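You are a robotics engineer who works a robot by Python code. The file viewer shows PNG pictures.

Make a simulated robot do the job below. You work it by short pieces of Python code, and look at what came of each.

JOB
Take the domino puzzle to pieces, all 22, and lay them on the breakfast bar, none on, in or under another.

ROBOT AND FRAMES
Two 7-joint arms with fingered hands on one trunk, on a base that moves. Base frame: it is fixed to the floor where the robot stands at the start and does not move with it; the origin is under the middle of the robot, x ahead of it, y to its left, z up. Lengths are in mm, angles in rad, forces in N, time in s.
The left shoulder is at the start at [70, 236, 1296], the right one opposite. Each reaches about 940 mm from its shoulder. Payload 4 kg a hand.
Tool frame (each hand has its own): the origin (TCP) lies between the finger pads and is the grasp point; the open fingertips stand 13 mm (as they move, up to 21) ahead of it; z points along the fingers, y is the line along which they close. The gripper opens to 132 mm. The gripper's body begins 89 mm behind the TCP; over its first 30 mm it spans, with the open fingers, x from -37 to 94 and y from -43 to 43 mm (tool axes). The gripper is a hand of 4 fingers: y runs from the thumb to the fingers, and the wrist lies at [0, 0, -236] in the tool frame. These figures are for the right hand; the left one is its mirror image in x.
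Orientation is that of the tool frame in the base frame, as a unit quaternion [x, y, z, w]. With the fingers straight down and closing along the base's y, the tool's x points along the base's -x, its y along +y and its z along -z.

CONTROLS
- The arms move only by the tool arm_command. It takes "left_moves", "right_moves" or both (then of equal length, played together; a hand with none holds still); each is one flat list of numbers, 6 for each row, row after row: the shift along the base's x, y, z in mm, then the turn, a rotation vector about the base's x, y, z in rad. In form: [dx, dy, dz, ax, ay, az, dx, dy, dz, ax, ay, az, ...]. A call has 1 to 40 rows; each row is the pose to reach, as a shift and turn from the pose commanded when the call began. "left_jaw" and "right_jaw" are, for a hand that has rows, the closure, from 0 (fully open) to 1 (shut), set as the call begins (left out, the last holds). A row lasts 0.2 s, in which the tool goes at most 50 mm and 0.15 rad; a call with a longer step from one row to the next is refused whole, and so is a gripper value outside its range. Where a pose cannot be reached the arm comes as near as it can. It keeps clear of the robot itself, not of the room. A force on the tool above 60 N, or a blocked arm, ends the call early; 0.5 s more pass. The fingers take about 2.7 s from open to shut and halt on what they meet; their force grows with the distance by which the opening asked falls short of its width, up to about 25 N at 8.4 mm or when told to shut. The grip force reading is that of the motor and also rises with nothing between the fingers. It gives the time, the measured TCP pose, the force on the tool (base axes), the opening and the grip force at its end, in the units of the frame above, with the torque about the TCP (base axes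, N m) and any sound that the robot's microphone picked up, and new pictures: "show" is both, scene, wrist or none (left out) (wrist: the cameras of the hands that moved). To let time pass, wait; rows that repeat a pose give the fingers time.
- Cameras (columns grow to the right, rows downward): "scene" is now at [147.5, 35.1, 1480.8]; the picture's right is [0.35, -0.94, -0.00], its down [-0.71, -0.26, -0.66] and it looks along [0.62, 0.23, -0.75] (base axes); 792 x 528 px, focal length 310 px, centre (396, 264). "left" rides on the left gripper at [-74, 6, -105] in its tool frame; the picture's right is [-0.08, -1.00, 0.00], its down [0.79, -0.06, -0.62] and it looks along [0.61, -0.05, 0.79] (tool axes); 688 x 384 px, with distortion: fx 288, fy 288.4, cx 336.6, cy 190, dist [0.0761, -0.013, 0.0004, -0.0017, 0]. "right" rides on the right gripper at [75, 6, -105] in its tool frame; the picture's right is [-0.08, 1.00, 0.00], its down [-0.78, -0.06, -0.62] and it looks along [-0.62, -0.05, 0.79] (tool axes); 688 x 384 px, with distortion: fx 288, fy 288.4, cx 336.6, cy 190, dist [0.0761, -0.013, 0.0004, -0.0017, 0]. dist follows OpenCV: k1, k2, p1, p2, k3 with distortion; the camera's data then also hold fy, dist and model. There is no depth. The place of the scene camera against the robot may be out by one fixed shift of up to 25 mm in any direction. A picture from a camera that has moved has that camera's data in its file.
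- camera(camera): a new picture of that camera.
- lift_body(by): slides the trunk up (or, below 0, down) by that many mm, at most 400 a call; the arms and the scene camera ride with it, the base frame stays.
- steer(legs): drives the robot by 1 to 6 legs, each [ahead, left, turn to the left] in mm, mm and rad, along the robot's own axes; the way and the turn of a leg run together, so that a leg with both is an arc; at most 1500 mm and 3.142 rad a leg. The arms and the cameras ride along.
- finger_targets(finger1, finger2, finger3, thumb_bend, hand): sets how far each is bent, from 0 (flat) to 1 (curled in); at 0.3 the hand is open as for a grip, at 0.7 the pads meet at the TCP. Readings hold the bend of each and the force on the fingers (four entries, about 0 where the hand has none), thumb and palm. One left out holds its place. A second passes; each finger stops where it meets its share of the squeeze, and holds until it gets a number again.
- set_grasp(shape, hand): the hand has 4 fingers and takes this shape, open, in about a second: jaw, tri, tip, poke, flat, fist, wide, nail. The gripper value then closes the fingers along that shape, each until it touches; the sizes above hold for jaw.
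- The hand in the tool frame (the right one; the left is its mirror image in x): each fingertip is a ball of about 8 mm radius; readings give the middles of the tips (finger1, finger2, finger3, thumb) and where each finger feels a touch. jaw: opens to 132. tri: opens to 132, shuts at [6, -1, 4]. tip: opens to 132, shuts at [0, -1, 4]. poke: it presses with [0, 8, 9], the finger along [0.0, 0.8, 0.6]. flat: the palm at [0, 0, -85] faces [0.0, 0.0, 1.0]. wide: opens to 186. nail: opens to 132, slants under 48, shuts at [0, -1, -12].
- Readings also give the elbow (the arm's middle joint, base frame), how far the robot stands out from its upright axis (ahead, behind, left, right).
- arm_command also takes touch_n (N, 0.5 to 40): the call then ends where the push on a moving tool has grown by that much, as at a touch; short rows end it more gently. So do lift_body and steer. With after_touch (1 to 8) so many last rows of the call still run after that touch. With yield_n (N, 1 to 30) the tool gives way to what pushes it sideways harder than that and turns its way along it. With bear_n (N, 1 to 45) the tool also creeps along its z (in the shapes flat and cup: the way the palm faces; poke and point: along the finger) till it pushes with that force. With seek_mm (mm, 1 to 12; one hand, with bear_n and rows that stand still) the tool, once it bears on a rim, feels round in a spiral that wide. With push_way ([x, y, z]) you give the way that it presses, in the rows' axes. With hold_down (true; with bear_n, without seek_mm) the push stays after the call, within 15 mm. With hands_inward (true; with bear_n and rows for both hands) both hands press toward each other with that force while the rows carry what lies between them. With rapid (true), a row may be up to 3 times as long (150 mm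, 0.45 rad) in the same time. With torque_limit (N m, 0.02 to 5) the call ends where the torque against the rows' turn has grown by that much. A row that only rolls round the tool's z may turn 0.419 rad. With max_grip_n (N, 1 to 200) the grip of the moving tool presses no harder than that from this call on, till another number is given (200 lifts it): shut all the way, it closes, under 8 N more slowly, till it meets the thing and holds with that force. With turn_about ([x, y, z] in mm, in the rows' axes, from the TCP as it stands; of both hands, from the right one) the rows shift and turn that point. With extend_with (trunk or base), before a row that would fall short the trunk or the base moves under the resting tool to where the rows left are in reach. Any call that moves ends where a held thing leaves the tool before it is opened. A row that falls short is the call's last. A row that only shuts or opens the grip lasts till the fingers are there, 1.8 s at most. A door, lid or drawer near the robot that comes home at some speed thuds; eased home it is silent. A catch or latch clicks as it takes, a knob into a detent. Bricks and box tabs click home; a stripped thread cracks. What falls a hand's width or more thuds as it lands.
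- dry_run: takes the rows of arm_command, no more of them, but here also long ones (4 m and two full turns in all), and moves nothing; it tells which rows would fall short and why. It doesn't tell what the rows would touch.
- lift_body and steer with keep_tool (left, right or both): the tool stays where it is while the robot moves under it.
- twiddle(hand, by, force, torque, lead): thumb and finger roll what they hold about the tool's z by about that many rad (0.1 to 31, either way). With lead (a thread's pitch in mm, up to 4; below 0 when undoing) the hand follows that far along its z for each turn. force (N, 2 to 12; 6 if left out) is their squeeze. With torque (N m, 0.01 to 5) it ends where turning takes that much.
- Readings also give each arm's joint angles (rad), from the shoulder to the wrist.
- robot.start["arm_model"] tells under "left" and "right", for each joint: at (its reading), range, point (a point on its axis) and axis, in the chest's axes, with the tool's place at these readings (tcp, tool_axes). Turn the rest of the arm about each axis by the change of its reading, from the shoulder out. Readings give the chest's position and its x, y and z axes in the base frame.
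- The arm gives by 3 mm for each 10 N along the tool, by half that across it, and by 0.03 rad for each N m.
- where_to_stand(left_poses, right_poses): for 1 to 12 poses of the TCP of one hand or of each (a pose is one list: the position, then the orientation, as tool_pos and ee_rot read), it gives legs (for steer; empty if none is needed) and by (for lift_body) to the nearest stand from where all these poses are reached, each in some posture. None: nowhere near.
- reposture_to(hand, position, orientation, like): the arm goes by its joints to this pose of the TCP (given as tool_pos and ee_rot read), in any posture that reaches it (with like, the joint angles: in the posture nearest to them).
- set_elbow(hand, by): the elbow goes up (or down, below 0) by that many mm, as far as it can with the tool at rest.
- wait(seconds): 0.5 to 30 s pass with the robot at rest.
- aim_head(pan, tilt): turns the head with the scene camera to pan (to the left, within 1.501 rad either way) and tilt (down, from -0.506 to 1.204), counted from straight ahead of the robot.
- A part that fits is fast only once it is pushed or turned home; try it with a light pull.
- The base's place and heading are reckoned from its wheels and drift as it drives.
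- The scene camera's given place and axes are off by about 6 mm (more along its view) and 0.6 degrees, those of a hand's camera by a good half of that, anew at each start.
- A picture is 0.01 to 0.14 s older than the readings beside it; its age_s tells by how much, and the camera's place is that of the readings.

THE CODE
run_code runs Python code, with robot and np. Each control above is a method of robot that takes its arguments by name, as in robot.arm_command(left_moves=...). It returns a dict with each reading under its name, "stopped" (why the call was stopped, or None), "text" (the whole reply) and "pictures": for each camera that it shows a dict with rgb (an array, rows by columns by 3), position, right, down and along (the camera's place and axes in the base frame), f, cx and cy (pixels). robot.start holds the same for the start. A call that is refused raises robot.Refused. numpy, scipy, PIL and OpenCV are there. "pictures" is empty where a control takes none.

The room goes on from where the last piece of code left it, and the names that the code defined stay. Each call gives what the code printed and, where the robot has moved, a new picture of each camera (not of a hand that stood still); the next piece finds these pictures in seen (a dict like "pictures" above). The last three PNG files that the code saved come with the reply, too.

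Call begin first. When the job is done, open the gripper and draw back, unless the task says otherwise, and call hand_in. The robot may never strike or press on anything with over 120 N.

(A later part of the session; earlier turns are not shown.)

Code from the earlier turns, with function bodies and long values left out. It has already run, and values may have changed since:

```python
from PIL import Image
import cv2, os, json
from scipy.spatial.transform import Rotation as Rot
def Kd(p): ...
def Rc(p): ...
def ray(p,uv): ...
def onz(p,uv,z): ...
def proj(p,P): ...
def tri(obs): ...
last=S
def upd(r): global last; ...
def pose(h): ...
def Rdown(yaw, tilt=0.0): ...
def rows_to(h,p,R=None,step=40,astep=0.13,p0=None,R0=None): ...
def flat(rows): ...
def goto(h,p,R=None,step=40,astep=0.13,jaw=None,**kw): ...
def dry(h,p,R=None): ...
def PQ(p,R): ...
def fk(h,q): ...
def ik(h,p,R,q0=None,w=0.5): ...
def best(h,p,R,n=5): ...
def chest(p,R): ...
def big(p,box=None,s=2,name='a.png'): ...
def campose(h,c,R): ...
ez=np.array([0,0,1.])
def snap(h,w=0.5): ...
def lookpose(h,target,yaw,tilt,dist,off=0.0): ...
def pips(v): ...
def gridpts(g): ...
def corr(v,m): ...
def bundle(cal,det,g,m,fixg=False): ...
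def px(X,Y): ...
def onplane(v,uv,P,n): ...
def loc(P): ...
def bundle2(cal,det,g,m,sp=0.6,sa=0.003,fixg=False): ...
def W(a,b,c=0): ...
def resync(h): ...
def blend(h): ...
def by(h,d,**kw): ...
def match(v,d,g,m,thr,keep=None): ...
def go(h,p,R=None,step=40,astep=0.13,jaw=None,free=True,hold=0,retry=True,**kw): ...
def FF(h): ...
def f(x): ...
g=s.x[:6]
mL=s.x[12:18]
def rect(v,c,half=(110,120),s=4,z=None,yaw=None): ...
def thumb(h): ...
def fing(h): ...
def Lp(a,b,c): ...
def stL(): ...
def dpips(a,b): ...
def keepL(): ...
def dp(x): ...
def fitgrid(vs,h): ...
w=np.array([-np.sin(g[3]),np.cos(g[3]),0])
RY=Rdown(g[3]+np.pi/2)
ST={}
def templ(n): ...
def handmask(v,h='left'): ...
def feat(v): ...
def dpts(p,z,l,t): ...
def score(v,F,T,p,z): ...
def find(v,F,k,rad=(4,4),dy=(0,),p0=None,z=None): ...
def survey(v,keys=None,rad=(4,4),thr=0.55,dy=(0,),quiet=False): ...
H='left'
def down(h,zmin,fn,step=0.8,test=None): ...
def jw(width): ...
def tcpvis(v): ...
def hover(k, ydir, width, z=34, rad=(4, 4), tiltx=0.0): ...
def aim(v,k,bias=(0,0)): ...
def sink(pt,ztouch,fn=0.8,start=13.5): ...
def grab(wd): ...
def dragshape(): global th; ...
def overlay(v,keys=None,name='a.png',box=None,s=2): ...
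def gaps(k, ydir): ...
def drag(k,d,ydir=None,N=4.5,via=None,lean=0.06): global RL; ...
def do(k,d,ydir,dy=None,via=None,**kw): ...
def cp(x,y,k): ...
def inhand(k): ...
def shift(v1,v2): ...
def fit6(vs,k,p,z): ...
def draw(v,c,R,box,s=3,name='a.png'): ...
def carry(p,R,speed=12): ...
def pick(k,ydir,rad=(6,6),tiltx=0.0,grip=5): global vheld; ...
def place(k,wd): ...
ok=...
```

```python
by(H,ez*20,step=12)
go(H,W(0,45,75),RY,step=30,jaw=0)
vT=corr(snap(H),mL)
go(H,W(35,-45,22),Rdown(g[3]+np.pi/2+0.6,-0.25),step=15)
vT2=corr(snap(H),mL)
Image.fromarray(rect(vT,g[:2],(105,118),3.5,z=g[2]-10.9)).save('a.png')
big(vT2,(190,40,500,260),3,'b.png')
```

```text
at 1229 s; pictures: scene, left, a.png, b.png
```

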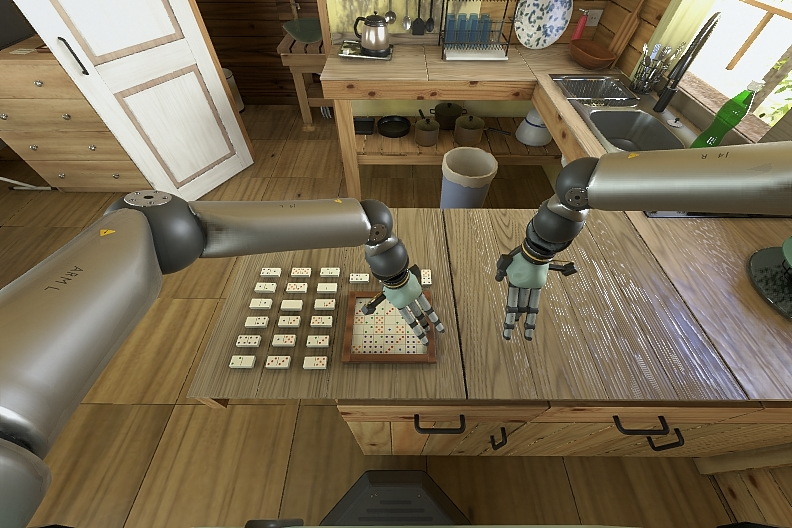

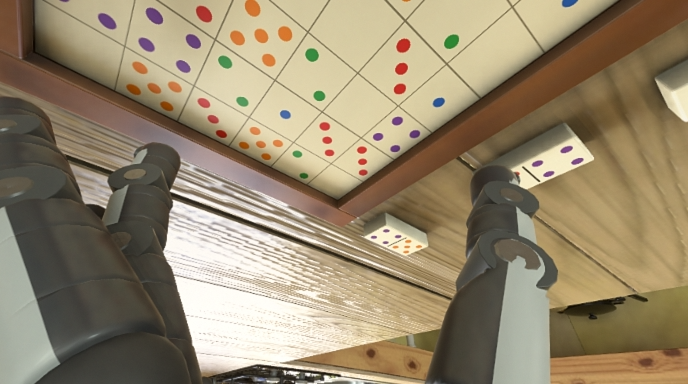

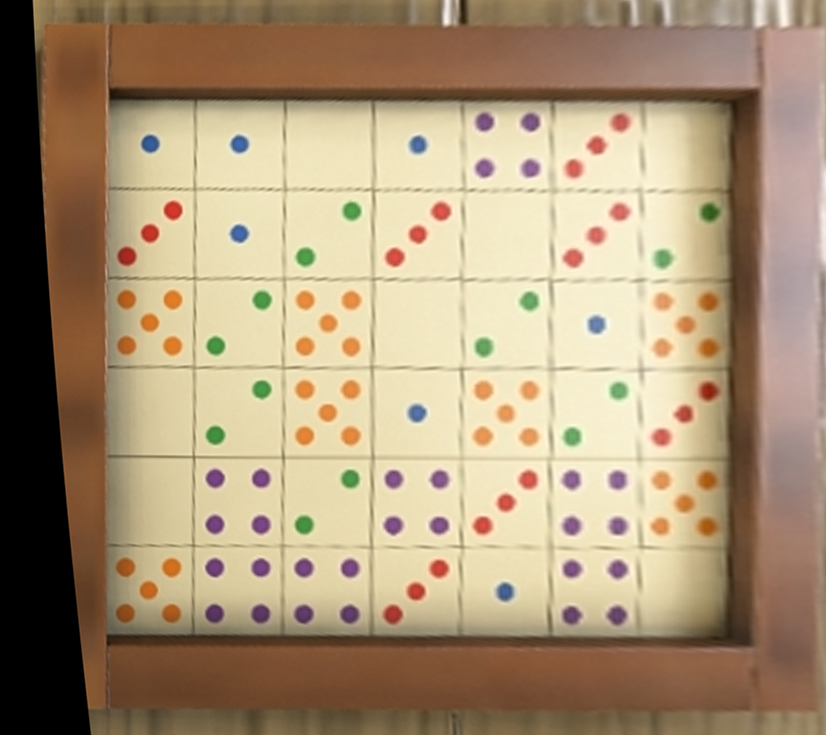

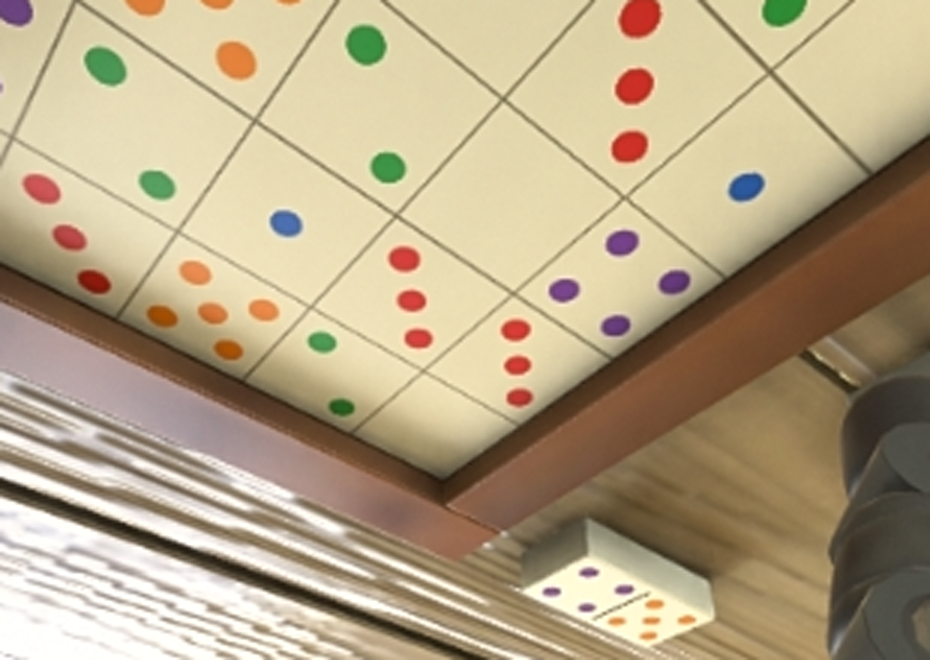

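```python
go(H,W(0,45,60),RY,step=15,jaw=0)
RL=Rdown(g[3]+np.pi/2)*Rot.from_rotvec([-0.07,0,0])
def rub(d):
    go(H,Lp(0,0,25),RL,step=15);go(H,Lp(0,0,1),RL,step=5,free=False)
    for i in range(10):
        if FF(H)[4]>2.5:break
        by(H,[0,0,-0.9],free=False)
    r=by(H,d,step=1.5,bear_n=4,free=False);print(r['left_wrist_force'],FF(H))
    resync(H);by(H,ez*25,step=7,free=False);resync(H)
    go(H,W(0,45,75),RY,step=20);return corr(snap(H),mL)
def offs(v):
    out=[]
    for z in (-10.9,-5.4):
        im=rect(v,g[:2],(105,118),4,z=g[2]+z).astype(np.float32);out.append(im)
    return out
def ecc(a,b,m):
    M=np.eye(2,3,dtype=np.float32);cv2.findTransformECC(a,b,M,cv2.MOTION_EUCLIDEAN,(3,100,1e-6),m.astype(np.uint8),5)
    return ((M@[472,420,1]-[472,420])/4).round(2)
v1=rub(-w*4.5);v2=rub(w*4.5)
A,B=np.meshgrid(np.arange(105,-105,-.25),np.arange(118,-118,-.25),indexing='ij')
mi=(abs(A)<70)&(abs(B+2)<82);mr=((abs(A)>84)|(abs(B+2)>96))&(abs(A)<100)&(B<104)&(B>-114)|((abs(B-88)<5)&(abs(A)<95))
o0=offs(vT)
for v in (v1,v2):
    o=offs(v);print('print',ecc(o0[0].min(2),o[0].min(2),mi),'rim',ecc(o0[1][...,1].copy(),o[1][...,1].copy(),mr))
Image.fromarray(np.hstack([offs(v)[0][60:260,40:940:1][:,np.r_[40:200,740:880]].astype(np.uint8) for v in (vT,v1,v2)])).save('a.png')
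```

```text
[-0.1, 1.0, 3.0] [0.0, 0.0, 0.0, 0.0, 2.6, 0.0]
[-0.1, -1.4, 3.0] [0.1, 0.0, 0.0, 0.1, 3.4, 0.0]
print [0.82 0.3 ] rim [0.6  0.15]
print [ 0.35 -0.06] rim [-0.13  0.07]
at 1253 s; pictures: scene, left, a.png
```

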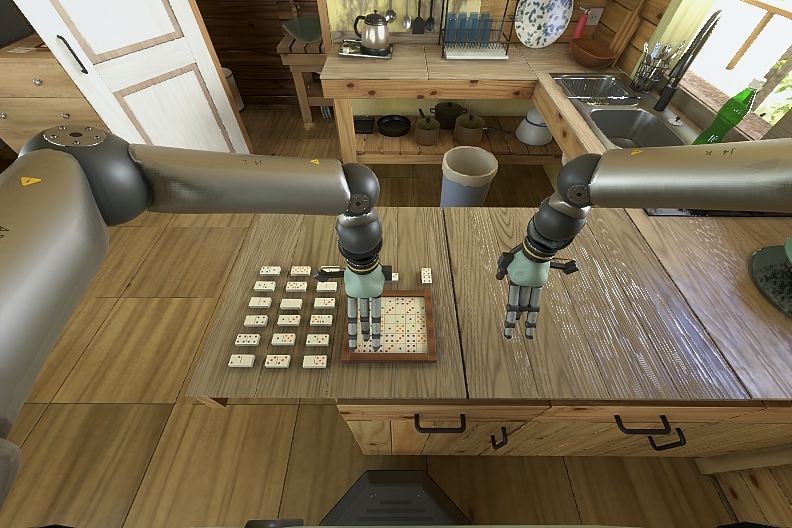

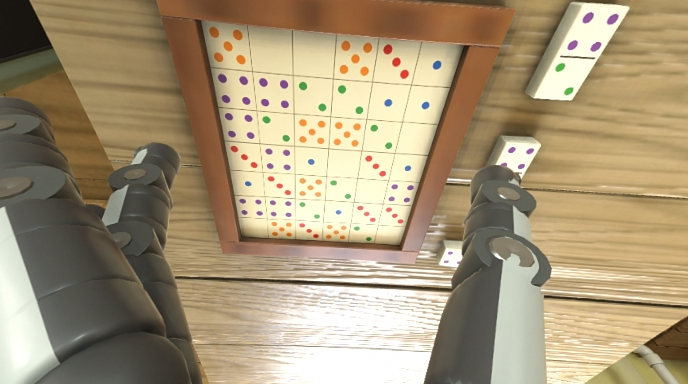

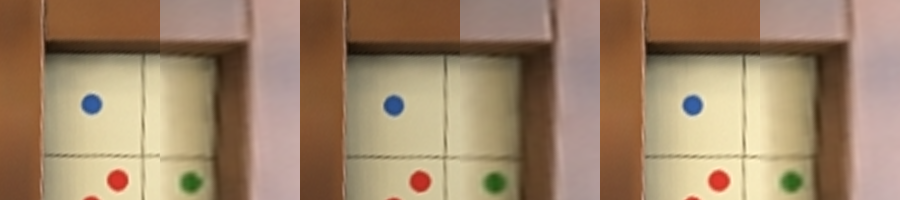

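```python
go(H,W(0,250,170),RY,step=30,jaw=0)
vF=corr(snap(H),mL)
go(H,W(-90,520,230),RY,step=30,jaw=0)
resync('right');go('right',W(-60,-330,230),Rdown(g[3]+np.pi/2),step=30,jaw=0)
upd(robot.wait(seconds=2))
sc=robot.camera(camera='scene')['pictures']['scene']
big(sc,(185,240,475,410),4.5)
print(last['left_width'],last['right_width'],FF('left'),FF('right'))
print(len(ST),sum(not s['tray'] for s in ST.values()))
```

```text
off [-1.3 -3.5 -3.2] 0.003
off [ 11.8 -13.6  -3.1] 0.001
off [ 12.3 -12.9  -1. ] 0.001
131.8 131.9 [0.1, 0.0, 0.0, 0.0, 0.1, 0.0] [0.0, 0.0, 0.0, 0.1, 0.0, 0.1]
21 21
at 1264 s; pictures: scene, right, left, a.png
```

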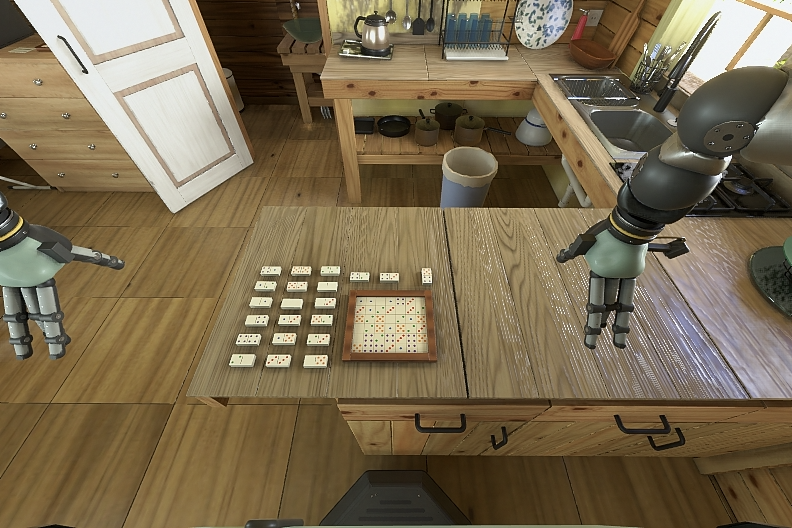

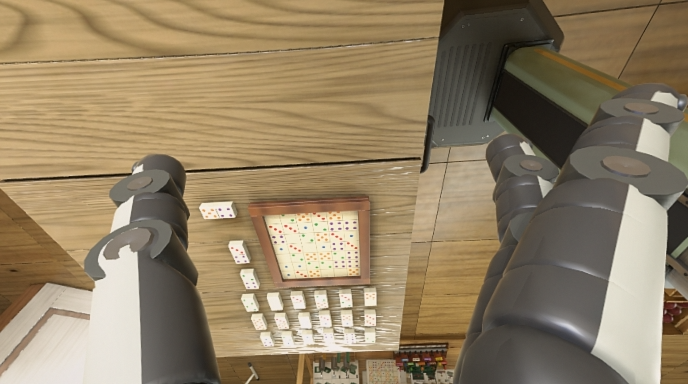

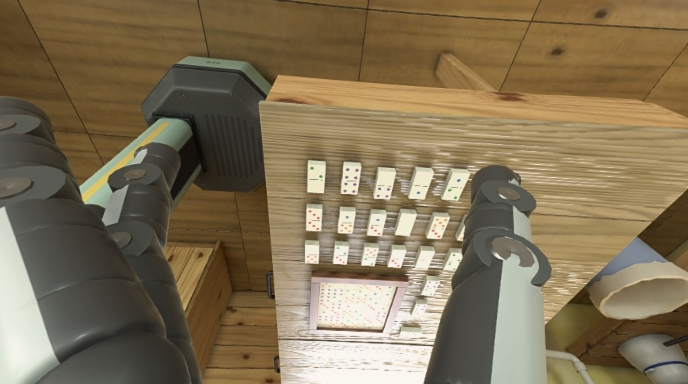

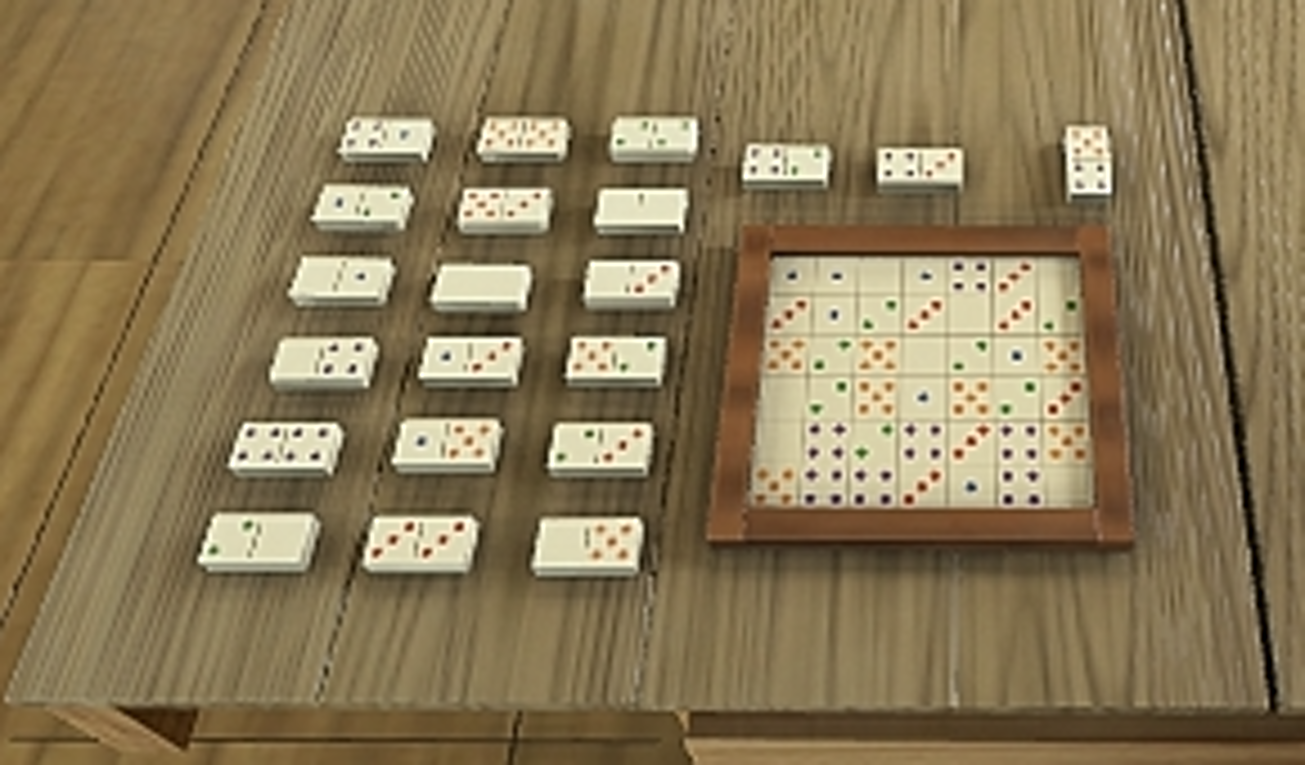

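Request:
hand_in()

```text
Handed in.
```

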